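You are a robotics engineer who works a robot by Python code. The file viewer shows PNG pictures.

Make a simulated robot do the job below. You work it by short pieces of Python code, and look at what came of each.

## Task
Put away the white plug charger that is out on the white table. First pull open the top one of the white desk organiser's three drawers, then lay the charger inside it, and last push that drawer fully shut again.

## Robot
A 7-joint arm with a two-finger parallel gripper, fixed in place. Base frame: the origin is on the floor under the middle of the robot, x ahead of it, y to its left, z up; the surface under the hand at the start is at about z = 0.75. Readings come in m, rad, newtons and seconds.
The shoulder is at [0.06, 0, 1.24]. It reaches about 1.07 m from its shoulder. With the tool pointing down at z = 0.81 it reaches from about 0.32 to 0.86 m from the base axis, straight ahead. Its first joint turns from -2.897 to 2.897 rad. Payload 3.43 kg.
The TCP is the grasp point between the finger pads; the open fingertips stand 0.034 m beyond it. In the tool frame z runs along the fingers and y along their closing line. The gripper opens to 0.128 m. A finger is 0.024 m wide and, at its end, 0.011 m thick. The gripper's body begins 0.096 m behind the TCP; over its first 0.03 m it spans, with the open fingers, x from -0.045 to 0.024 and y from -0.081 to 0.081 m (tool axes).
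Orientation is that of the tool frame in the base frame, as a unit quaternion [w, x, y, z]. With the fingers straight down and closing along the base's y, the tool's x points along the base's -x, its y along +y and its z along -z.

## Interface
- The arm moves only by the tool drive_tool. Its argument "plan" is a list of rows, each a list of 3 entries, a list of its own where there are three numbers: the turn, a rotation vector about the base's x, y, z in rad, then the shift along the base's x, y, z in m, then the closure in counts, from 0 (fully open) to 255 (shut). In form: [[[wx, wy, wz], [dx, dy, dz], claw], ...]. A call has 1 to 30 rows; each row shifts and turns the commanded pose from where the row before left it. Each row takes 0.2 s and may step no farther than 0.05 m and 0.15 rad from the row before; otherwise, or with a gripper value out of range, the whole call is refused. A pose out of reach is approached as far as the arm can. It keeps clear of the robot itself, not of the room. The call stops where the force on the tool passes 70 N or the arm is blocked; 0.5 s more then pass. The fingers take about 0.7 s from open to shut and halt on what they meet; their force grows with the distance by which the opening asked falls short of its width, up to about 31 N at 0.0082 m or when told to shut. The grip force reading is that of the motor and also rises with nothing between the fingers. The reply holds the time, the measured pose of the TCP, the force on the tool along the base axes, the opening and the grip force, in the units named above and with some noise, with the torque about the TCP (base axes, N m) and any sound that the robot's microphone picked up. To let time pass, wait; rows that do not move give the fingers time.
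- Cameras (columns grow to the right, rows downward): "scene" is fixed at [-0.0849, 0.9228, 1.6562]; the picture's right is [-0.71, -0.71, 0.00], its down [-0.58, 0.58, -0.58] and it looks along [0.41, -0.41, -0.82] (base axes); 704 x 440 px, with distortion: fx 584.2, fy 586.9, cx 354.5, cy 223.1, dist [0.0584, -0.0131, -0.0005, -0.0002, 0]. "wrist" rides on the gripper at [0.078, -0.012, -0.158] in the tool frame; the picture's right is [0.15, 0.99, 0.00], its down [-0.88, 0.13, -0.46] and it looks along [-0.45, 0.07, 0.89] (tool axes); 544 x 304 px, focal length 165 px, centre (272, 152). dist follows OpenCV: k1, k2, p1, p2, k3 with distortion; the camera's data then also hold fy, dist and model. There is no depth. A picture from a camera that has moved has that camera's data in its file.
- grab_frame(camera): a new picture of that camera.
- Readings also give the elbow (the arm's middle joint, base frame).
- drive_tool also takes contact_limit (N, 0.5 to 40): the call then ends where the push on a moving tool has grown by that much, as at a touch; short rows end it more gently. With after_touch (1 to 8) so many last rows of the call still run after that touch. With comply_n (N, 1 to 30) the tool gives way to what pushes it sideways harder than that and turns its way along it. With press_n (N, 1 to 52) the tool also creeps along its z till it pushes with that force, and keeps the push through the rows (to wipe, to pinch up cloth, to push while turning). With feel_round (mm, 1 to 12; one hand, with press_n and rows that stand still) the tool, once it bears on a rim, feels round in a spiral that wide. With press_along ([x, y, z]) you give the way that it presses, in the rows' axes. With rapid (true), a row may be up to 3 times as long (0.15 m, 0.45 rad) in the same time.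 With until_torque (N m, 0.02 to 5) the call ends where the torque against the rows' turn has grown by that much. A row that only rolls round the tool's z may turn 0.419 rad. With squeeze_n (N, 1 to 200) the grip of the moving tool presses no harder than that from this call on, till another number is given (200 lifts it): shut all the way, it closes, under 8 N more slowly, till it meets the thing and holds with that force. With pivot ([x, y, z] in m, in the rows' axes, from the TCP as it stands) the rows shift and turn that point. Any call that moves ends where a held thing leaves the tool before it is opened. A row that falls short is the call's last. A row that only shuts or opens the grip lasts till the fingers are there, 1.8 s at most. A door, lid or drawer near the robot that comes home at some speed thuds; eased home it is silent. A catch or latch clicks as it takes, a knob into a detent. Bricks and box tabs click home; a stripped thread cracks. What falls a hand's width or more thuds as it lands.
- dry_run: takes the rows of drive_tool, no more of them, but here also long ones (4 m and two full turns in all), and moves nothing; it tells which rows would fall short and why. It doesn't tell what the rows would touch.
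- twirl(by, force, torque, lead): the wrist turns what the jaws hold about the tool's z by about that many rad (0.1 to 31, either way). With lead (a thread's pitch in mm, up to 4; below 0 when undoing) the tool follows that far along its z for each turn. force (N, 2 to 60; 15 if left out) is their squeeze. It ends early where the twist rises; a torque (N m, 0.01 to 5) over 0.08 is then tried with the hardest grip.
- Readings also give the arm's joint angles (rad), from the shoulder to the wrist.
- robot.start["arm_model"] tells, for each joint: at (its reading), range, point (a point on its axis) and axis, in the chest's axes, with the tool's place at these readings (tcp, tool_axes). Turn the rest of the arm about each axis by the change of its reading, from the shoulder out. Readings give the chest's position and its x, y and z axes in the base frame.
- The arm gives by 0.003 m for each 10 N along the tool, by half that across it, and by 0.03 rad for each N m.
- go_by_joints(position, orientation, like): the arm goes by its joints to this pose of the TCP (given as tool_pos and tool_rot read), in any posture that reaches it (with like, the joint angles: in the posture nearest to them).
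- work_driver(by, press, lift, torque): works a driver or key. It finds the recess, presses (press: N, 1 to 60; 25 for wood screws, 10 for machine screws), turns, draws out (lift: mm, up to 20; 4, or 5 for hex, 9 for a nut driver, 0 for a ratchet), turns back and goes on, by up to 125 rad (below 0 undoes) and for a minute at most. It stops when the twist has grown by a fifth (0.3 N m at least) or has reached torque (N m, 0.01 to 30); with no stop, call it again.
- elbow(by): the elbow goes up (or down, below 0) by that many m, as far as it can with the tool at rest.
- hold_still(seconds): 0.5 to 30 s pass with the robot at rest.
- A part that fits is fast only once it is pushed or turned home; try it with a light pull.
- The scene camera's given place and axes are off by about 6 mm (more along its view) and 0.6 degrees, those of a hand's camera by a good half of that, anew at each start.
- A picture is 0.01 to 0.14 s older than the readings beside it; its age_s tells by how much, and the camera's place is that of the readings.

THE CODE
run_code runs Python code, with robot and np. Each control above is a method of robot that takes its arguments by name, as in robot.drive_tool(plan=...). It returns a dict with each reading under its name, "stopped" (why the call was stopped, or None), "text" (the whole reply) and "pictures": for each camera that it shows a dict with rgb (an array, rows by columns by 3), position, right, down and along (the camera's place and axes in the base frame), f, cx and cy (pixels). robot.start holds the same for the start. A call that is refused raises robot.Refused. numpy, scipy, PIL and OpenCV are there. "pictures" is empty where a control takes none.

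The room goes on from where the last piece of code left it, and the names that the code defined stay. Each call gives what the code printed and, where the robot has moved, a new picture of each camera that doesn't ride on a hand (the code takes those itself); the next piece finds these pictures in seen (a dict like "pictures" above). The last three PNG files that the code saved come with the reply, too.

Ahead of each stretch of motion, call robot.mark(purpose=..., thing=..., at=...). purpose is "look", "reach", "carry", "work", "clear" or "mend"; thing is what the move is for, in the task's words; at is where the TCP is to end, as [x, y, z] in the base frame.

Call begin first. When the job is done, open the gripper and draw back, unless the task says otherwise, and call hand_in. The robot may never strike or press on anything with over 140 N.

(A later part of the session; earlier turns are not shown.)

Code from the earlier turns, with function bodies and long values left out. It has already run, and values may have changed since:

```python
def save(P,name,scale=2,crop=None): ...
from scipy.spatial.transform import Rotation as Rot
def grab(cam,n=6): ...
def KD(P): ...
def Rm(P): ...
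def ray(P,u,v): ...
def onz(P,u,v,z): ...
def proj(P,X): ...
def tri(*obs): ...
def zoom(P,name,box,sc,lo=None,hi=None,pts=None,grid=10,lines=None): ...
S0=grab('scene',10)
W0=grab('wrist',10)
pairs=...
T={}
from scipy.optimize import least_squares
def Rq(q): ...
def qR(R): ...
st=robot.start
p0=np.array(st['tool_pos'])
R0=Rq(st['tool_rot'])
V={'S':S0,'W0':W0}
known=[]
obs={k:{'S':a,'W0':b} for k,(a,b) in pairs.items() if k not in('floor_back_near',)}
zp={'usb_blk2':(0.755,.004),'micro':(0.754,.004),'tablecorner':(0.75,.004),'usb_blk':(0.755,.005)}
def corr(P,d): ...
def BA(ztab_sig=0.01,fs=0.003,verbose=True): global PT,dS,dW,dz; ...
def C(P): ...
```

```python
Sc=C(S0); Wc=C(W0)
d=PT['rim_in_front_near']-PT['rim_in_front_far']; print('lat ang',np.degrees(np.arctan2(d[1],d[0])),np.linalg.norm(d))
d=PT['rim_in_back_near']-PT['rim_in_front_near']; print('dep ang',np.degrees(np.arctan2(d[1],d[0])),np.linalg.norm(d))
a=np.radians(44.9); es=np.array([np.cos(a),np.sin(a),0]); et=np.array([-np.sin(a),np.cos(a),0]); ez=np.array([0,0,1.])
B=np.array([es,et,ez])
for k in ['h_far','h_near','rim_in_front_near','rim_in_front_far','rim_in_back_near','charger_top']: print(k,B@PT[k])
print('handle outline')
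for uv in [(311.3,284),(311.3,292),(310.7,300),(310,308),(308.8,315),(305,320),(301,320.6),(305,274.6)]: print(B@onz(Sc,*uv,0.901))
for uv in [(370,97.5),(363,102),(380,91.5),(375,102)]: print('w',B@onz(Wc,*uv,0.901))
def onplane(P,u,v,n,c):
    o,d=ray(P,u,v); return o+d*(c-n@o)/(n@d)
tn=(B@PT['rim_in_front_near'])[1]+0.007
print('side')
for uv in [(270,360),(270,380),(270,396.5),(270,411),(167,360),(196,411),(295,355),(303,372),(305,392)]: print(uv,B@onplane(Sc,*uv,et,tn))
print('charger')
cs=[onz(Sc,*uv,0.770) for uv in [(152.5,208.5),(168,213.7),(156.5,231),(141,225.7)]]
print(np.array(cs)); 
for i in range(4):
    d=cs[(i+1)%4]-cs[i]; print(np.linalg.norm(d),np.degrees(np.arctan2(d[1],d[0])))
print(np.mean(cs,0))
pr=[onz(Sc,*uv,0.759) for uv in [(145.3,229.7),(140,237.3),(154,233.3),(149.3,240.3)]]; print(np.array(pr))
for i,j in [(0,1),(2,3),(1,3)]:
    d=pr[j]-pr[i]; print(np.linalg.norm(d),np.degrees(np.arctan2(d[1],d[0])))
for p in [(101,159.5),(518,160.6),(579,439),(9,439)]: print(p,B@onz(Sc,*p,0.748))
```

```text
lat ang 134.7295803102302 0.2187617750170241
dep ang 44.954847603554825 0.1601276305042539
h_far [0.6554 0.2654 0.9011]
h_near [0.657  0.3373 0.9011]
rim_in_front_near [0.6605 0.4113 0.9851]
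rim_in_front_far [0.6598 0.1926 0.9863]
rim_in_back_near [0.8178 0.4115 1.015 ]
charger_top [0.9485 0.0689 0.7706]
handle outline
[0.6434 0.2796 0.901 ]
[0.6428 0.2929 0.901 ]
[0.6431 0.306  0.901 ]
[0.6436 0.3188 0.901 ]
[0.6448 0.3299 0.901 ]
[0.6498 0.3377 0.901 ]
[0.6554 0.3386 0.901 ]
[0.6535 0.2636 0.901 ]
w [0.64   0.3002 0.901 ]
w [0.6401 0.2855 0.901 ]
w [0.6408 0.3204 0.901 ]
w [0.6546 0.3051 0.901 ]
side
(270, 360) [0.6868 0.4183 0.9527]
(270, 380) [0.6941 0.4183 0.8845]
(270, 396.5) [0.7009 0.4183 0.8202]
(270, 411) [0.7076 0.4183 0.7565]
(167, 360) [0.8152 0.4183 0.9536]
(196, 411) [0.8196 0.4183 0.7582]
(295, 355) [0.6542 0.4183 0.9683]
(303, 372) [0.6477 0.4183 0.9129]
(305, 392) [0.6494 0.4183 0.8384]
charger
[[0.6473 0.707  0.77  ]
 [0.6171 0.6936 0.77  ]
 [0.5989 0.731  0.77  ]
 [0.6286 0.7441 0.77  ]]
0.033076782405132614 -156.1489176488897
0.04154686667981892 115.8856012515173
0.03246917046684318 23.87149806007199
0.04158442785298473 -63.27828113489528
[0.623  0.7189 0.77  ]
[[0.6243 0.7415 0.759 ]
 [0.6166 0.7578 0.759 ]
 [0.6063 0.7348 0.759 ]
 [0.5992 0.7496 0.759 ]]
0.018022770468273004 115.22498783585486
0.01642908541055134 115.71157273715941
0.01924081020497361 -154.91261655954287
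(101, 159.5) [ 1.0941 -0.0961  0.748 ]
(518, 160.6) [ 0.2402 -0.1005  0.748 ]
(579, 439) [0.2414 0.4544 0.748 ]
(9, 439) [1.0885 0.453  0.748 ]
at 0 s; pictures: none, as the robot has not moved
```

```python
from scipy.spatial.transform import Slerp, RotationSpline
from scipy.interpolate import CubicSpline, PchipInterpolator
def W(s,t,z): return B.T@np.array([s,t,z])
def Rhandle(pitch):
    p=np.radians(pitch); z=es*np.cos(p)-ez*np.sin(p); x=et; return np.column_stack([x,np.cross(z,x),z])
def Raz(az,dep):
    a,p=np.radians([az,dep]); h=np.array([np.cos(a),np.sin(a),0]); z=h*np.cos(p)-ez*np.sin(p); x=h*np.sin(p)+ez*np.cos(p)
    return np.column_stack([x,np.cross(z,x),z])
def cl(w): return int(round(255*(1-w/0.128)))
cur={'p':p0.copy(),'R':R0.copy(),'c':0}
def rows_from(poses,start=None):
    p,R=(cur['p'],cur['R']) if start is None else start; rows=[]
    for q,Q,c in poses:
        rows.append([Rot.from_matrix(Q@R.T).as_rotvec().tolist(),(q-p).tolist(),int(round(c))]); p,R=q,Q
    return rows
ch=np.array([0.623,0.719,0.761])
for pitch in (0,10):
  for az,dep in [(85,42),(90,38),(93,35)]:
    Rh=Rhandle(pitch); Rc=Raz(az,dep); g=ch-0.03*Rc[:,2]; Rp=Raz(45,dep)
    poses=[(W(.57,.302,.9),Rh,175),(W(.619,.302,.9),Rh,175),(W(.50,.302,.9),Rh,175),(W(.47,.302,.9),Rh,175),(W(.52,.08,.93),Raz(60,25),150),(g-0.08*Rc[:,2],Rc,120),(g,Rc,120),(W(.8,.05,1.0),Rc,120),(W(.58,.3,1.02),Rp,120),(W(.6,.3,.92),Rp,120)]
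    print(pitch,az,dep,robot.dry_run(plan=rows_from(poses))['text'])
```

```text
0 85 42 would fall short: row 3, 4, 5, 6, 7, 8 (row 3: joint 3, 6 at its end (1 is at the shoulder); short by 0.061 m and 0.017 rad; another posture of the arm reaches the last pose)
0 90 38 would fall short: row 3, 4, 5, 6, 7, 8, 9 (row 3: joint 3, 6 at its end (1 is at the shoulder); short by 0.061 m and 0.017 rad; another posture of the arm reaches the last pose)
0 93 35 would fall short: row 3, 4, 5, 6, 7, 8, 9 (row 3: joint 3, 6 at its end (1 is at the shoulder); short by 0.061 m and 0.017 rad; another posture of the arm reaches the last pose)
10 85 42 would fall short: row 5, 6, 7, 8 (row 5: joint 3, 5 at its end (1 is at the shoulder); short by 0.09 m and 0.593 rad; another posture of the arm reaches the last pose)
10 90 38 would fall short: row 5, 6, 7, 8 (row 5: joint 3, 5 at its end (1 is at the shoulder); short by 0.09 m and 0.593 rad; another posture of the arm reaches the last pose)
10 93 35 would fall short: row 5, 6, 7, 8, 9 (row 5: joint 3, 5 at its end (1 is at the shoulder); short by 0.09 m and 0.593 rad; another posture of the arm reaches the last pose)
at 0 s; pictures: scene
```

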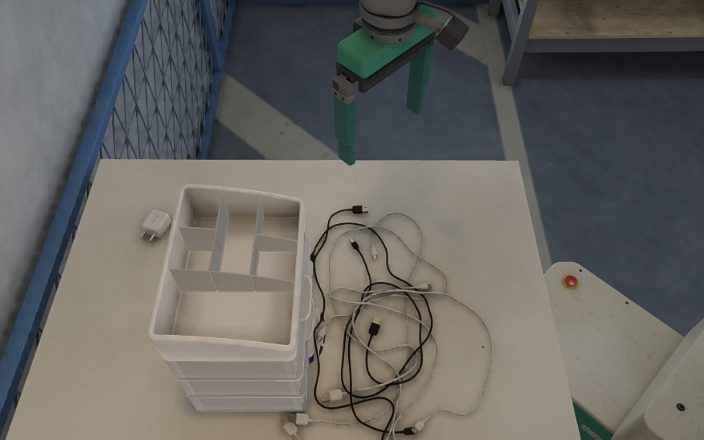

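```python
am=robot.start['arm_model']; q0=np.array(am['at']); rng=np.array(am['range']); JP=np.array(am['point']); JA=np.array(am['axis']); JA/=np.linalg.norm(JA,axis=1)[:,None]
cp=np.array(st['chest position']); TA=np.array(am['tool_axes']).T; tcp0=np.array(am['tcp'])
def rod(a,t):
    K=np.array([[0,-a[2],a[1]],[a[2],0,-a[0]],[-a[1],a[0],0]]); return np.eye(3)+np.sin(t)*K+(1-np.cos(t))*K@K
def FK(q,full=False):
    R=np.eye(3);p=np.zeros(3);P=[];A=[]
    for i in range(7):
        P.append(R@JP[i]+p+cp);A.append(R@JA[i])
        Ri=rod(JA[i],q[i]-q0[i]); p=R@(JP[i]-Ri@JP[i])+p; R=R@Ri
    t=R@tcp0+p+cp
    return (t,R@TA,np.array(P),np.array(A)) if full else (t,R@TA)
def IK(p,R,q,it=60):
    q=np.array(q,float)
    for _ in range(it):
        t,Q,P,A=FK(q,True); e=np.r_[p-t,0.3*Rot.from_matrix(R@Q.T).as_rotvec()]
        if np.linalg.norm(e)<1e-4: return q,True
        J=np.vstack([np.cross(A,t-P).T,0.3*A.T]); dq=J.T@np.linalg.solve(J@J.T+2e-4*np.eye(6),e)
        q=np.clip(q+dq*min(1,0.4/np.abs(dq).max()),rng[:,0],rng[:,1])
    return q,False
print(FK(np.zeros(7),True))
rs=np.random.default_rng(0)
def sols(p,R,n=60,show=10):
    out=[]
    for _ in range(n):
        q,ok=IK(p,R,rs.uniform(rng[:,0],rng[:,1]))
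        if ok and q[1]>0: out.append(q)
    out.sort(key=lambda q:q[2])
    for q in out[::max(1,len(out)//show)]: print('  ',np.round(q,2),'elb',np.round(FK(q,True)[2][3],2),'m',round(np.min(np.minimum(q-rng[:,0],rng[:,1]-q)),2))
flip=np.diag([-1.,-1,1])
for nm,p,R in [('hA',W(.619,.302,.9),Rhandle(5)),('hAopen',W(.48,.302,.9),Rhandle(5)),('hBopen',W(.48,.302,.9),Rhandle(5)@flip),('chg',ch-0.03*Raz(85,42)[:,2],Raz(85,42)),('place',W(.6,.3,.92),Raz(45,42))]:
    print(nm); sols(p,R,80)
print(np.degrees(Rot.from_matrix(Raz(85,42)@Rhandle(5).T).magnitude()),np.degrees(Rot.from_matrix(Raz(85,42)@(Rhandle(5)@flip).T).magnitude()))
```

```text
(array([ 0.0593, -0.0005,  0.1682]), array([[-1.    , -0.0002, -0.    ],
       [-0.0002,  1.    , -0.    ],
       [ 0.    , -0.    , -1.    ]]), array([[ 0.0595, -0.0005,  1.3391],
       [ 0.0595, -0.0005,  1.2391],
       [ 0.0594, -0.0004,  1.1088],
       [ 0.1   , -0.0004,  0.8046],
       [ 0.0593, -0.0005,  0.6812],
       [ 0.0594, -0.0006,  0.4192],
       [ 0.0593, -0.0005,  0.3492]]), array([[-0.0001,  0.0001, -1.    ],
       [ 0.0001, -1.    , -0.0001],
       [ 0.    ,  0.    , -1.    ],
       [ 0.0001, -1.    , -0.0001],
       [ 0.    ,  0.    , -1.    ],
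       [ 0.0002, -1.    , -0.    ],
       [-0.    , -0.    , -1.    ]]))
hA
   [-1.09  1.67 -2.57  1.81 -2.78  1.81  1.08] elb [0.24 0.4  1.25] m 0.0
   [-0.69  1.23 -2.06  1.81  2.86  1.84  0.4 ] elb [0.35 0.28 1.08] m 0.0
   [-0.58  1.   -1.88  1.81 -0.53 -1.73 -3.  ] elb [0.34 0.23 0.99] m 0.0
   [-0.54  0.38 -1.34  1.81  2.17  1.25 -0.36] elb [0.19 0.12 0.84] m 0.69
   [-1.52  0.14 -0.08  1.81  2.01  0.93 -0.56] elb [0.06 0.1  0.81] m 0.75
   [-2.66  0.41  1.38  1.81  1.9   0.54 -0.8 ] elb [-0.08  0.12  0.84] m 0.2
   [-2.65  0.89  1.81  1.81  2.86  0.07 -2.15] elb [-0.21  0.19  0.96] m 0.0
   [-2.64  0.91  1.82  1.81 -0.01 -0.07  0.71] elb [-0.22  0.2   0.96] m 0.22
   [-2.62  0.96  1.86  1.81  0.69 -0.09 -0.04] elb [-0.23  0.21  0.98] m 0.24
   [-2.27  1.54  2.37  1.81  1.18 -0.78 -1.1 ] elb [-0.2   0.35  1.2 ] m 0.19
hAopen
   [ 0.69  0.05 -2.57  2.03 -1.26 -1.19  2.65] elb [0.06 0.03 0.8 ] m 0.0
   [ 0.67  0.05 -2.54  2.03 -1.26 -1.19  2.65] elb [0.06 0.03 0.8 ] m 0.02
   [ 0.37  0.06 -2.26  2.03  1.89  1.21 -0.48] elb [0.07 0.03 0.8 ] m 0.3
   [ 0.18  0.08 -2.09  2.03 -1.24 -1.24  2.67] elb [0.08 0.03 0.8 ] m 0.34
   [-0.09  0.16 -1.88  2.03 -1.2  -1.32  2.7 ] elb [0.11 0.04 0.81] m 0.3
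   [-0.35  0.41 -1.82  2.03 -1.07 -1.58  2.82] elb [0.2  0.09 0.84] m 0.18
   [-2.84  1.27  2.2   2.03 -1.56  0.35  2.1 ] elb [-0.32  0.15  1.09] m 0.02
   [-2.78  1.34  2.25  2.03  1.53 -0.45 -1.04] elb [-0.32  0.18  1.11] m 0.08
   [-2.45  1.64  2.57  2.03 -1.79  0.94  2.  ] elb [-0.26  0.29  1.24] m 0.0
   [-2.45  1.64  2.57  2.03  1.35 -0.94 -1.14] elb [-0.26  0.29  1.24] m 0.0
hBopen
   [ 0.69  0.05 -2.57  2.03  1.88  1.19  2.65] elb [0.06 0.03 0.8 ] m 0.0
   [-0.47  0.61 -1.88  2.03 -0.93 -1.78 -0.19] elb [0.26 0.14 0.88] m 0.23
   [-0.1   0.16 -1.88  2.03  1.94  1.32  2.7 ] elb [0.11 0.04 0.81] m 0.3
   [-0.25  0.28 -1.82  2.03  2.01  1.45  2.76] elb [0.16 0.07 0.82] m 0.24
   [ 2.28  0.07  2.19  2.03 -1.29 -1.1  -0.52] elb [0.03 0.02 0.8 ] m 0.37
   [2.14 0.06 2.32 2.03 1.85 1.11 2.62] elb [0.04 0.02 0.8 ] m 0.24
   [-2.45  1.64  2.57  2.03 -1.79  0.94 -1.14] elb [-0.26  0.29  1.24] m 0.0
   [-2.45  1.64  2.57  2.03  1.35 -0.94  2.  ] elb [-0.26  0.29  1.24] m 0.0
   [1.88 0.05 2.57 2.03 1.86 1.13 2.63] elb [0.04 0.02 0.8 ] m 0.0
chg
   [-0.57  1.46 -2.57  0.66 -2.7  -0.38  1.65] elb [0.41 0.25 1.16] m 0.0
   [-0.57  1.46 -2.57  0.66 -2.7  -0.38  1.65] elb [0.41 0.25 1.16] m 0.0
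   [-0.54  1.43 -2.44  0.66  0.19  0.36 -1.37] elb [0.41 0.24 1.15] m 0.13
   [-0.47  1.36 -2.15  0.66 -0.38  0.37 -1.07] elb [0.42 0.22 1.13] m 0.41
   [-0.42  1.12 -1.38  0.66  1.67 -0.6   2.43] elb [0.4  0.2  1.06] m 0.57
   [-0.51  0.98 -0.83  0.66 -1.95  0.78 -0.75] elb [0.37 0.21 1.02] m 0.63
   [-0.79  0.89  0.11  0.66 -2.57  0.99 -0.97] elb [0.32 0.25 1.  ] m 0.29
   [-0.93  0.93  0.58  0.66 -2.86  1.04 -1.12] elb [0.3  0.28 1.01] m 0.0
   [-0.93  0.93  0.58  0.66 -2.86  1.04 -1.12] elb [0.3  0.28 1.01] m 0.0
   [-1.08  1.12  1.37  0.66  2.86  1.04 -1.41] elb [0.28 0.33 1.06] m 0.0
   [-1.    1.4   2.3   0.66 -1.03 -0.84  1.41] elb [0.31 0.34 1.14] m 0.26
   [-0.93  1.46  2.57  0.66 -1.26 -0.75  1.35] elb [0.33 0.33 1.16] m 0.0
place
   [-1.07  2.06 -2.57  1.96 -2.24  1.05  2.53] elb [0.23 0.36 1.41] m 0.0
   [-0.97  2.   -2.44  1.96  0.87 -1.14 -0.69] elb [0.27 0.35 1.39] m 0.12
   [-0.74  1.72 -2.09  1.96  0.72 -1.42 -0.98] elb [0.36 0.32 1.29] m 0.44
   [-0.63  1.48 -1.87  1.96 -2.57  1.6   1.93] elb [0.39 0.29 1.19] m 0.29
   [-0.57  1.1  -1.58  1.96 -2.86  1.78  1.54] elb [0.36 0.24 1.04] m 0.0
   [-0.74  0.61 -1.05  1.95 -0.19 -1.81 -2.18] elb [0.23 0.2  0.89] m 0.2
   [-1.53  0.38  0.    1.95 -0.53 -1.64 -2.63] elb [0.07 0.2  0.85] m 0.37
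   [-2.04  0.45  0.65  1.95 -0.67 -1.5  -2.83] elb [-0.02  0.21  0.86] m 0.17
   [-2.31  0.6   1.04  1.95 -0.77 -1.35 -3.  ] elb [-0.09  0.22  0.89] m 0.0
   [-2.47  0.94  1.44  1.95 -0.89 -1.07  3.  ] elb [-0.19  0.25  0.99] m 0.0
   [-2.4   1.55  1.93  1.96 -0.84 -0.52  2.37] elb [-0.23  0.32  1.22] m 0.46
   [-2.23  1.85  2.23  1.96  2.86  0.3  -1.6 ] elb [-0.18  0.35  1.34] m 0.0
   [-2.23  1.85  2.23  1.96  2.86  0.3  -1.6 ] elb [-0.18  0.35  1.34] m 0.0
   [-2.1   1.98  2.42  1.96 -2.86  0.3  -2.3 ] elb [-0.12  0.37  1.39] m 0.0
86.79708079585906 115.54815491418847
at 0 s; pictures: none, as the robot has not moved
```

```python
from scipy.optimize import minimize
def best(p,R,qi):
    def con(x):
        t,Q=FK(x[:7]); return np.r_[p-t,0.3*Rot.from_matrix(R@Q.T).as_rotvec()]
    o=minimize(lambda x:-x[7],np.r_[qi,0],constraints=[{'type':'eq','fun':con},{'type':'ineq','fun':lambda x:np.r_[x[:7]-rng[:,0]-x[7],rng[:,1]-x[:7]-x[7]]}],method='SLSQP')
    return o.x[:7],o.x[7]
Rz=lambda d:Rot.from_rotvec([0,0,np.radians(d)]).as_matrix()
for pitch in (5,10,15,20):
    for psi in (-15,0,15,30,60):
        R=Rz(psi)@Rhandle(pitch); o=[]
        for s in (.652,.53):
            q,m=best(W(s,.302,.898)-0.034*R[:,2],R,[-1.09,1.67,-2.5,1.81,-2.7,1.81,1.08]); o.append((np.round(q,2).tolist(),round(m,2)))
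        print(pitch,psi,o)
# wrist-flip path
qg,m=best(W(.56,.302,.9),Rhandle(3),[-0.9,1.5,-2.3,1.81,0.1,-1.83,-2.4]); print(qg,m)
for u in np.linspace(0,1,11):
    t,Q=FK(q0+(qg-q0)*u); print(round(u,1),B@t,B@Q[:,2])
```

```text
5 -15 [([-1.15, 1.61, -2.46, 1.63, -2.55, 1.9, 1.03], np.float64(0.1)), ([-1.37, 1.67, -2.57, 1.83, -2.23, 2.01, 1.33], np.float64(-0.01))]
5 0 [([-1.05, 1.65, -2.52, 1.82, -2.82, 1.83, 1.03], np.float64(0.04)), ([-1.27, 1.67, -2.6, 2.01, -2.57, 2.04, 1.28], np.float64(-0.03))]
5 15 [([-1.06, 1.74, -2.72, 1.93, -3.02, 1.7, 1.18], np.float64(-0.16)), ([-1.14, 1.67, -2.66, 2.14, -2.96, 2.01, 1.18], np.float64(-0.09))]
5 30 [([-1.12, 1.81, -2.97, 1.97, -3.27, 1.61, 1.39], np.float64(-0.41)), ([-1.19, 1.75, -2.9, 2.2, -3.2, 1.91, 1.31], np.float64(-0.33))]
5 60 [([-1.28, 1.78, -3.47, 1.8, -3.76, 1.68, 1.82], np.float64(-0.9)), ([-1.36, 1.77, -3.41, 2.1, -3.71, 1.89, 1.63], np.float64(-0.85))]
10 -15 [([-1.11, 1.63, -2.41, 1.67, -2.52, 1.85, 1.0], np.float64(0.15)), ([-1.33, 1.7, -2.52, 1.87, -2.23, 1.96, 1.3], np.float64(0.04))]
10 0 [([-1.02, 1.68, -2.48, 1.85, -2.78, 1.76, 1.0], np.float64(0.08)), ([-1.21, 1.7, -2.54, 2.05, -2.57, 1.98, 1.23], np.float64(0.03))]
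10 15 [([-1.03, 1.79, -2.69, 1.97, -2.99, 1.61, 1.15], np.float64(-0.12)), ([-1.11, 1.71, -2.62, 2.18, -2.92, 1.92, 1.16], np.float64(-0.06))]
10 30 [([-1.11, 1.87, -2.95, 2.01, -3.25, 1.5, 1.37], np.float64(-0.39)), ([-1.17, 1.81, -2.87, 2.24, -3.17, 1.81, 1.29], np.float64(-0.31))]
10 60 [([-1.3, 1.83, -3.49, 1.84, -3.78, 1.6, 1.84], np.float64(-0.92)), ([-1.37, 1.83, -3.42, 2.15, -3.72, 1.8, 1.64], np.float64(-0.86))]
15 -15 [([-1.07, 1.65, -2.36, 1.7, -2.49, 1.8, 0.96], np.float64(0.21)), ([-1.28, 1.73, -2.47, 1.91, -2.22, 1.91, 1.27], np.float64(0.1))]
15 0 [([-0.98, 1.71, -2.44, 1.88, -2.73, 1.68, 0.97], np.float64(0.13)), ([-1.15, 1.72, -2.48, 2.09, -2.56, 1.92, 1.18], np.float64(0.09))]
15 15 [([-1.0, 1.83, -2.65, 2.0, -2.94, 1.51, 1.11], np.float64(-0.08)), ([-1.07, 1.76, -2.58, 2.21, -2.88, 1.83, 1.13], np.float64(-0.02))]
15 30 [([-1.09, 1.92, -2.93, 2.03, -3.23, 1.39, 1.36], np.float64(-0.36)), ([-1.14, 1.86, -2.84, 2.28, -3.14, 1.7, 1.28], np.float64(-0.28))]
15 60 [([-1.32, 1.87, -3.51, 1.87, -3.81, 1.51, 1.87], np.float64(-0.95)), ([-1.38, 1.89, -3.43, 2.18, -3.73, 1.69, 1.66], np.float64(-0.87))]
20 -15 [([-1.03, 1.67, -2.31, 1.73, -2.46, 1.75, 0.92], np.float64(0.26)), ([-1.23, 1.76, -2.42, 1.94, -2.22, 1.86, 1.23], np.float64(0.15))]
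20 0 [([-0.94, 1.74, -2.39, 1.9, -2.68, 1.61, 0.92], np.float64(0.18)), ([-1.09, 1.74, -2.41, 2.11, -2.55, 1.85, 1.12], np.float64(0.15))]
20 15 [([-0.96, 1.87, -2.6, 2.01, -2.9, 1.41, 1.06], np.float64(-0.03)), ([-1.03, 1.8, -2.54, 2.24, -2.83, 1.73, 1.09], np.float64(0.03))]
20 30 [([-1.07, 1.97, -2.9, 2.05, -3.2, 1.27, 1.33], np.float64(-0.34)), ([-1.11, 1.92, -2.81, 2.3, -3.1, 1.58, 1.25], np.float64(-0.24))]
20 60 [([-1.35, 1.92, -3.54, 1.89, -3.84, 1.41, 1.91], np.float64(-0.97)), ([-1.4, 1.95, -3.45, 2.21, -3.74, 1.57, 1.68], np.float64(-0.88))]
[-1.1202  1.6238 -2.5406  1.8998  0.3682 -1.9821 -2.0373] 0.02501114803144642
0.0 [0.543  0.1231 1.0886] [ 0.0001  0.0001 -1.    ]
0.1 [0.4959 0.2374 1.0556] [-0.1593  0.2933 -0.9427]
0.2 [0.4534 0.3373 1.0454] [-0.2746  0.5426 -0.7938]
0.3 [0.4306 0.4196 1.0445] [-0.289   0.7389 -0.6088]
0.4 [0.433  0.4813 1.0379] [-0.1845  0.8739 -0.4497]
0.5 [0.4568 0.5181 1.0153] [ 0.0188  0.9331 -0.3591]
0.6 [0.4923 0.525  0.9762] [ 0.2777  0.8981 -0.3411]
0.7 [0.5286 0.4994 0.9302] [ 0.5428  0.759  -0.3596]
0.8 [0.5562 0.445  0.8931] [ 0.7715  0.5295 -0.3527]
0.9 [0.5683 0.3733 0.8804] [ 0.9315  0.2539 -0.2603]
1.0 [0.56  0.302 0.9  ] [ 0.9986  0.     -0.0523]
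at 0 s; pictures: none, as the robot has not moved
```

```python
def tip(P,R): return P-0.034*R[:,2]
Rc=Raz(85,42); g=ch-0.03*Rc[:,2]; Rp=Raz(42,42)
for pitch,psi in [(10,0),(13,0),(13,-4),(16,0)]:
    Rh=Rz(psi)@Rhandle(pitch)
    poses=[(tip(W(.61,.302,.903),Rh),Rh,175),(tip(W(.652,.302,.898),Rh),Rh,175),(tip(W(.545,.302,.898),Rh),Rh,175),(tip(W(.52,.295,.902),Rh),Rh,175),(W(.54,.08,.93),Raz(40,50),150),(W(.75,.05,.88),Raz(55,52),150),(g-0.03*Rc[:,2]+.04*ez,Rc,120),(g,Rc,120),(W(.82,.05,.9),Raz(65,45),120),(W(.62,.1,1.0),Rp,120),(W(.54,.3,1.0),Rp,120),(W(.61,.3,.92),Rp,120),(W(.54,.3,1.0),Rp,120),(W(.49,.3,.99),Rp,255),(W(.50,.3,.95),Rp,255),(W(.62,.3,.95),Rp,255)]
    r=robot.dry_run(plan=rows_from(poses)); print(pitch,psi,r['text'])
print(r)
def path(wps,v=0.035,w=0.11,n=None,ease=True):
    # smooth path from the commanded pose through waypoints (p,R,claw)
    ps=np.array([cur['p']]+[x[0] for x in wps]); Rs=Rot.from_matrix(np.array([cur['R']]+[x[1] for x in wps])); cs=[cur['c']]+[x[2] for x in wps]
    vs=np.array([x[3] if len(x)>3 else v for x in wps])
    seg=np.maximum(np.linalg.norm(np.diff(ps,axis=0),axis=1)/vs,(Rs[1:]*Rs[:-1].inv()).magnitude()/w)+1e-6
    u=np.r_[0,np.cumsum(seg)]
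    n=n or int(np.ceil(u[-1]))+(2 if ease else 0)
    k=np.arange(n); sp=np.minimum(1,np.minimum(k+1,n-k)/3.) if ease else np.ones(n); uu=np.cumsum(sp)/sp.sum()*u[-1]; uu=np.minimum(uu,u[-1])
    P=PchipInterpolator(u,ps)(uu); Q=Slerp(u,Rs)(uu).as_matrix(); c=np.interp(uu,u,cs)
    return list(zip(P,Q,c))
def rep(r):
    global last
    last=r; print(r['text']); print('stz',B@np.array(r['tool_pos']),'F stz',B@np.array(r['contact_force']),'err',B@(np.array(r['tool_pos'])-cur['p']),B@Rot.from_matrix(Rq(r['tool_rot'])@cur['R'].T).as_rotvec())
def go(poses,**kw):
    r=robot.drive_tool(plan=rows_from(poses),**kw)
    cur.update(p=poses[-1][0].copy(),R=poses[-1][1].copy(),c=poses[-1][2]); rep(r)
    if r['stopped']: cur.update(p=np.array(r['tool_pos']),R=Rq(r['tool_rot']))
    return r
```

```text
10 0 every row is in reach
13 0 every row is in reach
13 -4 every row is in reach
16 0 every row is in reach
{'stopped': None, 'text': 'every row is in reach', 'every row is in reach': '', 'pictures': {}}
at 0 s; pictures: scene
```

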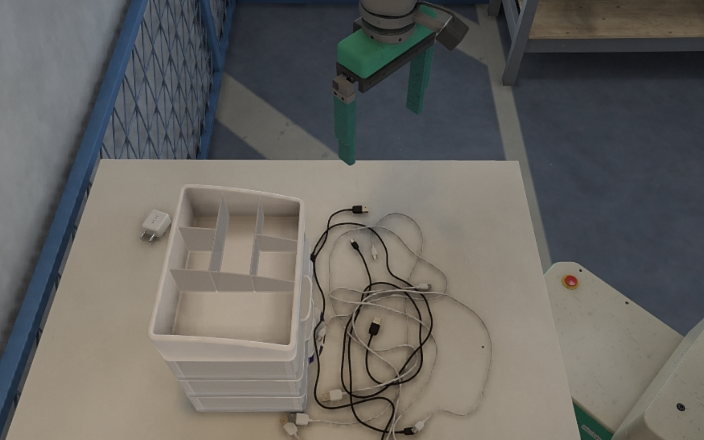

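```python
Rh=Rhandle(11); pre=tip(W(.612,.3015,.906),Rh)
ps=path([(pre,Rh,cl(.04))],w=0.125)
print(len(ps),max((B@(p+R@np.array([sx*.012,.064*(1-c/255)+.018,.034])))[0] for p,R,c in ps for sx in(-1,1)))
d=robot.dry_run(plan=rows_from(ps+[(tip(W(.652,.302,.898),Rh),Rh,175),(tip(W(.545,.302,.898),Rh),Rh,175)]))['text']; print(d)
if d.startswith('every'):
    robot.mark(purpose="reach",thing="top drawer handle",at=tip(W(.652,.3015,.898),Rh).tolist())
    r1=go(ps)
    W1=grab('wrist'); S1=grab('scene')
    save(W1,'w.png',3); zoom(S1,'s.png',(260,180,560,440),4,grid=20)
```

```text
15 0.6272255360818473
every row is in reach
time: 3.6
tool_pos: [0.1981, 0.6236, 0.9131]
tool_rot: [0.243, 0.295, 0.711, 0.59]
contact_force: [0.2, -0.5, 0.1]
moment: [0.0, -0.01, 0.01]
grip_width: 0.0392
gripper_force: 0.0
joint angles: [-0.939, 1.602, -2.351, 1.946, -2.866, 1.887, 0.888]
elbow: [0.2947, 0.3716, 1.2249]
joints allow a turn about the tool's z of: [2.094, -4.014]
chest position: [0.0592, -0.0004, 1.239]
chest axes: [[1.0, -0.0009, 0.0001], [0.0009, 1.0, -0.0001], [-0.0001, 0.0001, 1.0]]
stz [0.5805 0.3019 0.9131] F stz [-0.2113 -0.4953  0.1   ] err [0.0019 0.0004 0.0006] [ 0.0026 -0.0054  0.0027]
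at 4 s; pictures: scene, w.png, s.png
```

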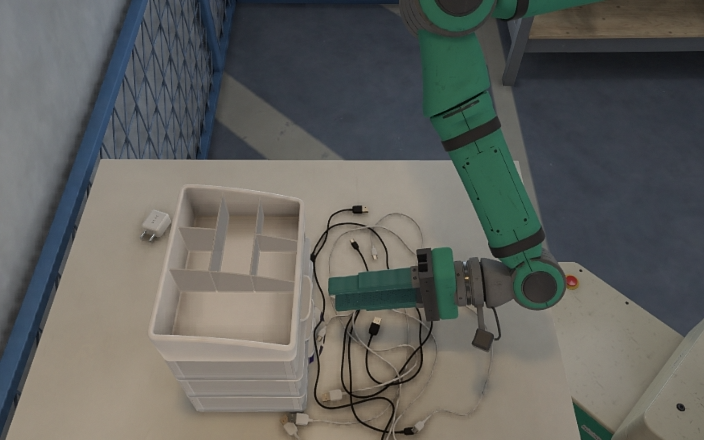

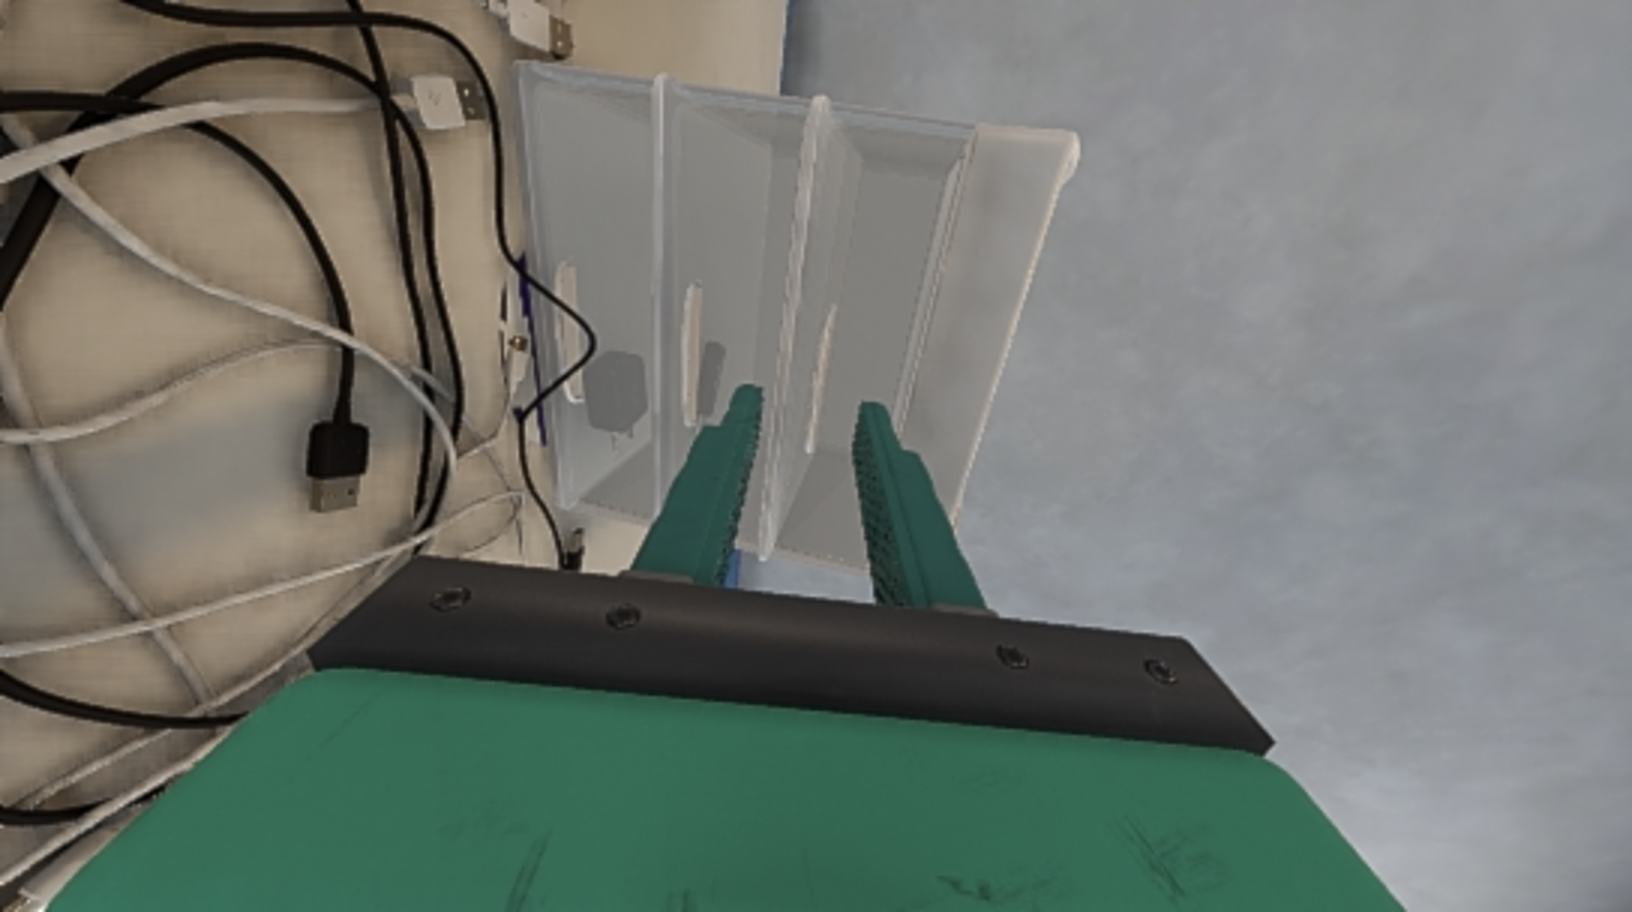

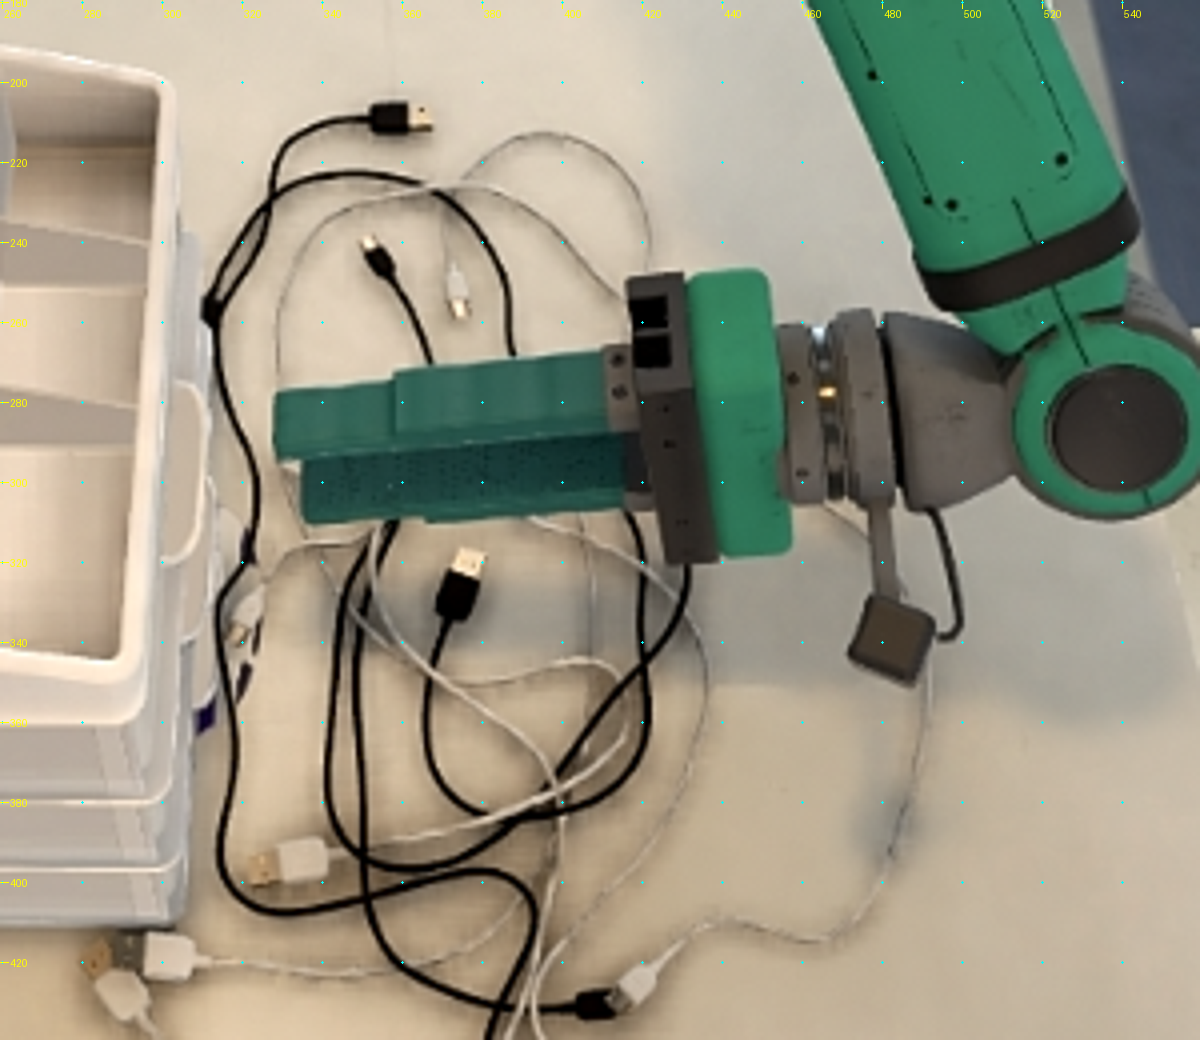

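```python
W1c=C(W1)
ks=['h_far','h_near','usb_blk','usb_gold','usbw','x1','rim_in_front_near']
print(dict(zip(ks,proj(W1c,[PT[k] for k in ks]).round(1).tolist())))
zoom(W1,'a.png',(215,85,320,170),13,90,185,pts=proj(W1c,[PT[k] for k in ks]))
zoom(W1,'b.png',(90,0,370,200),5,pts=proj(W1c,[PT[k] for k in ks]))
p1=np.array(r1['tool_pos']);R1=Rq(r1['tool_rot'])
tp=[p1+R1@np.array(t) for t in [(-.012,.0196+.011,.034),(.012,.0196,.034),(.012,-.0196,.034),(.012,-.0196-.011,.034)]]
zoom(S1,'c.png',(295,265,365,330),14,pts=proj(C(S1),tp)); print(proj(C(S1),tp))
```

```text
{'h_far': [267.9, 150.3], 'h_near': [274.7, 104.1], 'usb_blk': [110.4, 152.5], 'usb_gold': [109.5, 166.9], 'usbw': [141.3, 36.0], 'x1': [116.3, 9.3], 'rim_in_front_near': [355.0, 52.1]}
[[326.4745 277.83  ]
 [327.7244 296.599 ]
 [333.43   309.4136]
 [334.9571 312.8447]]
at 4 s; pictures: a.png, b.png, c.png
```

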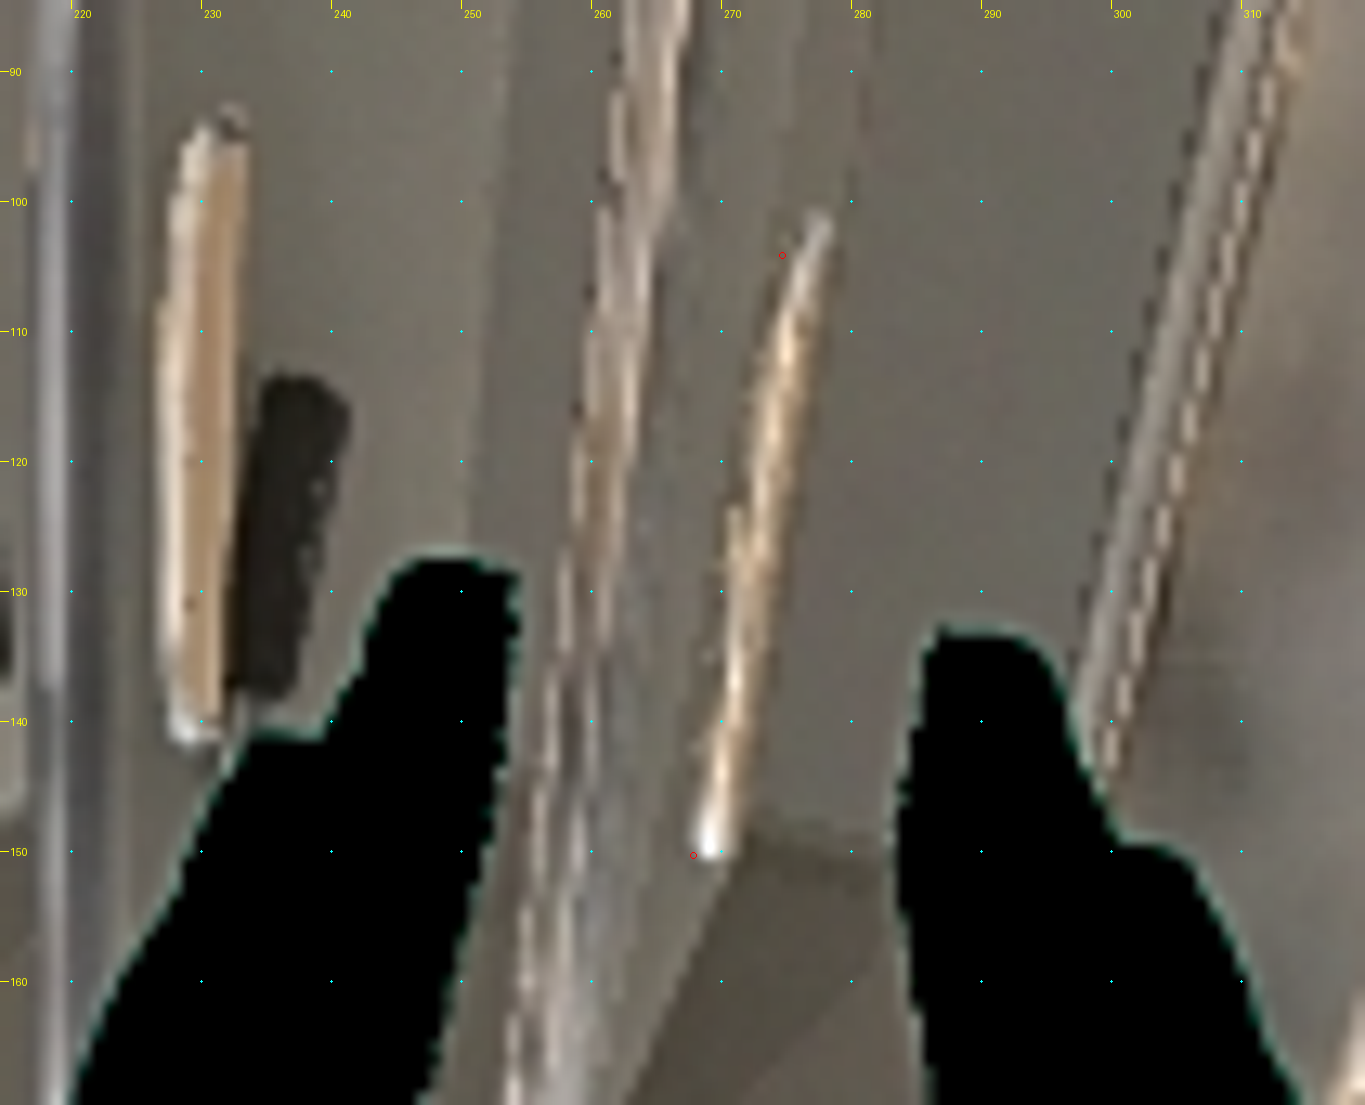

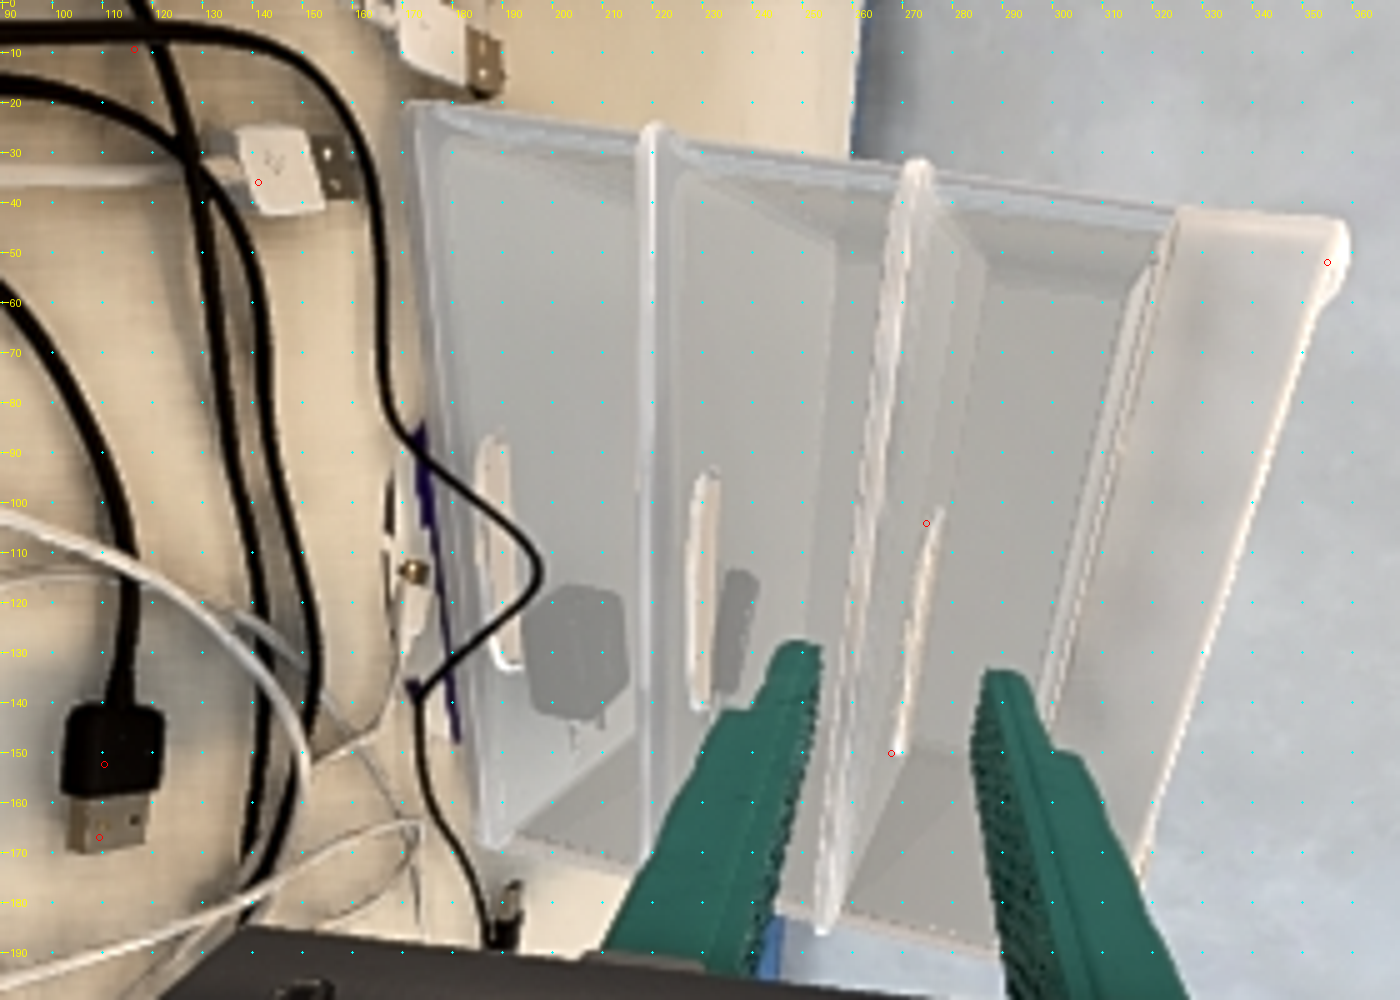

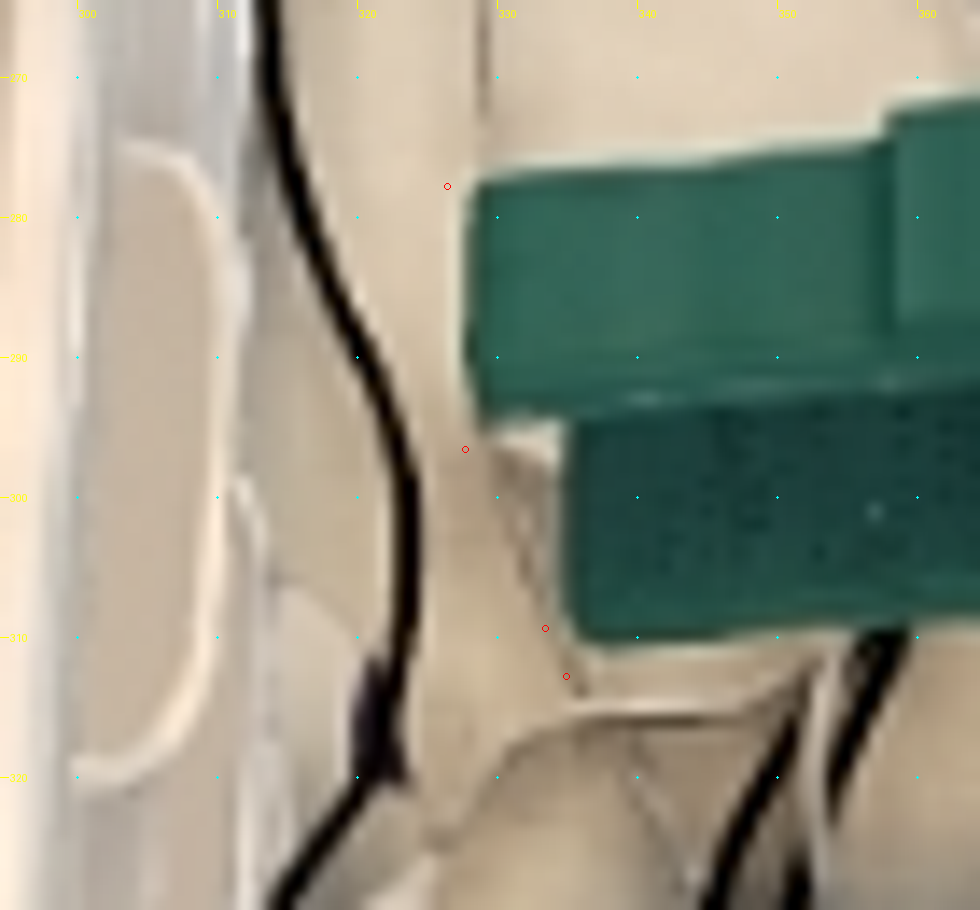

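```python
V['W1']=W1
for k,uv in {'h_far':(269.8,149.3),'h_near':(277.6,102),'usb_blk':(112,150.5),'usb_gold':(110.8,164),'usbw':(145.5,33.5),'x1':(120.3,5.6)}.items(): obs[k]['W1']=uv
known+= [('S',tp[1],(328.7,295.3)),('S',tp[2],(334.8,308.3))]
BA()
for k in ['h_far','h_near','rim_in_front_near','rim_in_front_far','rim_in_back_near','charger_top']: print(k,B@PT[k])
W1c=C(W1);Sc=C(S0)
zh=(PT['h_far'][2]+PT['h_near'][2])/2
for uv in [(311.3,292),(310.7,300),(301.3,297)]: print(B@onz(Sc,*uv,zh))
for uv in [(270.5,128),(274.5,128),(227,120),(230,120)]: print('edge',B@onplane(W1c,*uv,es,0.644))
for uv in [(258.5,122),(262.5,122),(300.5,125),(304,125),(306,125)]: print('face',B@onplane(W1c,*uv,es,0.655))
```

```text
cost 15.716934074503438 dS [ 0.0049 -0.0047 -0.0022 -0.0046 -0.0084  0.0007  0.0001] dW [ 0.0017 -0.0016 -0.0013 -0.0016 -0.0075 -0.0034 -0.0017] dz -0.0020483030410215555
h_far [0.2759 0.6526 0.904 ] {'S': [0.3, -0.3], 'W0': [0.3, 0.3], 'W1': [-0.2, -0.2]}
h_near [0.2258 0.7055 0.9045] {'S': [0.1, 0.0], 'W0': [0.8, 0.1], 'W1': [-0.4, 0.4]}
rim_in_front_near [0.1764 0.7598 0.9877] {'S': [-0.2, -0.1], 'W0': [-0.1, -0.3]}
rim_in_front_far [0.3313 0.6036 0.9875] {'S': [0.1, 0.1], 'W0': [0.0, 0.2]}
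rim_in_back_near [0.2879 0.8711 1.0185] {'S': [0.0, 0.0], 'W0': [0.0, 0.1]}
div1 [0.2802 0.7338 0.9984] {'S': [-0.5, -0.4], 'W0': [-0.0, -1.0]}
div2 [0.3162 0.771  1.0096] {'S': [-0.2, -0.3], 'W0': [0.0, -0.5]}
div3 [0.3506 0.8059 1.0134] {'S': [0.2, 0.2], 'W0': [-0.0, 0.4]}
div4 [0.3973 0.76   1.0141] {'S': [0.0, 0.0], 'W0': [-0.0, 0.1]}
usb_gold [0.1943 0.5717 0.7538] {'S': [0.1, 0.3], 'W0': [0.1, 0.2], 'W1': [0.0, 0.2]}
usb_blk [0.1878 0.5853 0.7539] {'S': [0.1, -0.0], 'W0': [-0.4, 0.1], 'W1': [0.0, -0.2]}
usb_blk2 [0.3852 0.4274 0.7528] {'S': [0.1, -0.0], 'W0': [0.1, 0.1]}
micro [0.3306 0.4888 0.752 ] {'S': [0.1, 0.1], 'W0': [0.0, 0.2]}
usbw [0.1529 0.7102 0.7575] {'S': [-0.3, -0.3], 'W0': [0.2, -0.2], 'W1': [-0.1, 0.0]}
tablecorner [0.2405 0.0996 0.7474] {'S': [-0.6, -0.1], 'W0': [-0.2, -0.5]}
charger_top [0.6224 0.7213 0.7733] {'S': [-0.1, -0.1], 'W0': [0.0, -0.2]}
x1 [0.1235 0.7041 0.7602] {'S': [0.3, 0.2], 'W0': [0.4, 0.3], 'W1': [-0.0, 0.1]}
x2 [0.1117 0.5541 0.7525] {'S': [0.0, 0.0], 'W0': [0.0, 0.0]}
x3 [0.0605 0.6949 0.7505] {'S': [0.3, 0.1], 'W0': [0.2, 0.4]}
S [-0.1311 -0.2046]
S [0.2828 0.4059]
S [ 1.1628 -0.1228]
W0 [ 0.7964 -0.4366]
W0 [ 0.8004 -0.069 ]
W0 [-0.5539 -0.676 ]
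W0 [-1.0433  0.2925]
S [-0.2828  0.5864]
S [-0.6823  0.2799]
h_far [0.6561 0.2675 0.904 ]
h_near [0.6579 0.3403 0.9045]
rim_in_front_near [0.6613 0.4137 0.9877]
rim_in_front_far [0.6607 0.1937 0.9875]
rim_in_back_near [0.8189 0.4138 1.0185]
charger_top [0.95   0.0716 0.7733]
[0.6437 0.2958 0.9043]
[0.644  0.3089 0.9043]
[0.6579 0.3041 0.9043]
edge [0.644  0.3063 0.9023]
edge [0.644  0.3074 0.908 ]
edge [0.644  0.3055 0.837 ]
edge [0.644  0.3064 0.8416]
face [0.655  0.3081 0.8816]
face [0.655  0.3093 0.8876]
face [0.655  0.3156 0.9431]
face [0.655  0.3166 0.948 ]
face [0.655  0.3171 0.9507]
at 4 s; pictures: none, as the robot has not moved
```

```python
Wc=C(W0)
for uv in [(395,82),(340,118.5),(400,86.5),(345,120.5)]: print('w',B@onz(Wc,*uv,0.886))
for uv in [(304,350),(308.8,270),(302.5,370)]: print('s',B@onz(Sc,*uv,0.886))
for uv in [(400,101.5),(360,124.5)]: print('w tray bottom',B@onz(Wc,*uv,0.951))
for uv in [(300.5,285),(297,335)]: print('s tray bottom',B@onz(Sc,*uv,0.951))
for uv in [(299.5,270),(295,330)]: print('s tray rim',B@onz(Sc,*uv,0.985))
```

```text
w [0.6498 0.3612 0.886 ]
w [0.6523 0.2376 0.886 ]
w [0.6645 0.3669 0.886 ]
w [0.6632 0.2446 0.886 ]
s [0.6514 0.3776 0.886 ]
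s [0.6505 0.2477 0.886 ]
s [0.652  0.4066 0.886 ]
w tray bottom [0.6562 0.3243 0.951 ]
w tray bottom [0.6539 0.251  0.951 ]
s tray bottom [0.6555 0.3106 0.951 ]
s tray bottom [0.6561 0.3849 0.951 ]
s tray rim [0.6548 0.3069 0.985 ]
s tray rim [0.6557 0.3938 0.985 ]
at 4 s; pictures: none, as the robot has not moved
```

```python
cmd_old=cur['p'].copy(); cur['p']=np.array(r1['tool_pos'])
gh=tip(W(.652,.303,.9038),Rh)
ps=path([(gh,Rh,cl(.02))],n=5)
r2=go(ps,contact_limit=3)
W2=grab('wrist'); S2=grab('scene')
zoom(W2,'a.png',(215,75,330,175),10); zoom(S2,'c.png',(285,260,365,335),12)
```

```text
time: 5.9
tool_pos: [0.2242, 0.6525, 0.9097]
tool_rot: [0.244, 0.297, 0.712, 0.587]
contact_force: [-0.2, 0.0, -1.0]
moment: [-0.06, -0.01, 0.03]
grip_width: 0.0189
gripper_force: 0.1
joint angles: [-0.935, 1.632, -2.375, 1.868, -2.85, 1.778, 0.89]
elbow: [0.2945, 0.3669, 1.238]
joints allow a turn about the tool's z of: [2.094, -4.014]
chest position: [0.0596, -0.0004, 1.2389]
chest axes: [[1.0, 0.0001, 0.0001], [-0.0001, 1.0, -0.0001], [-0.0001, 0.0001, 1.0]]
stz [0.6194 0.3039 0.9097] F stz [-0.1417  0.1412 -1.    ] err [ 0.0008  0.0009 -0.0006] [ 0.0012  0.0004 -0.0022]
at 6 s; pictures: scene, a.png, c.png
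```

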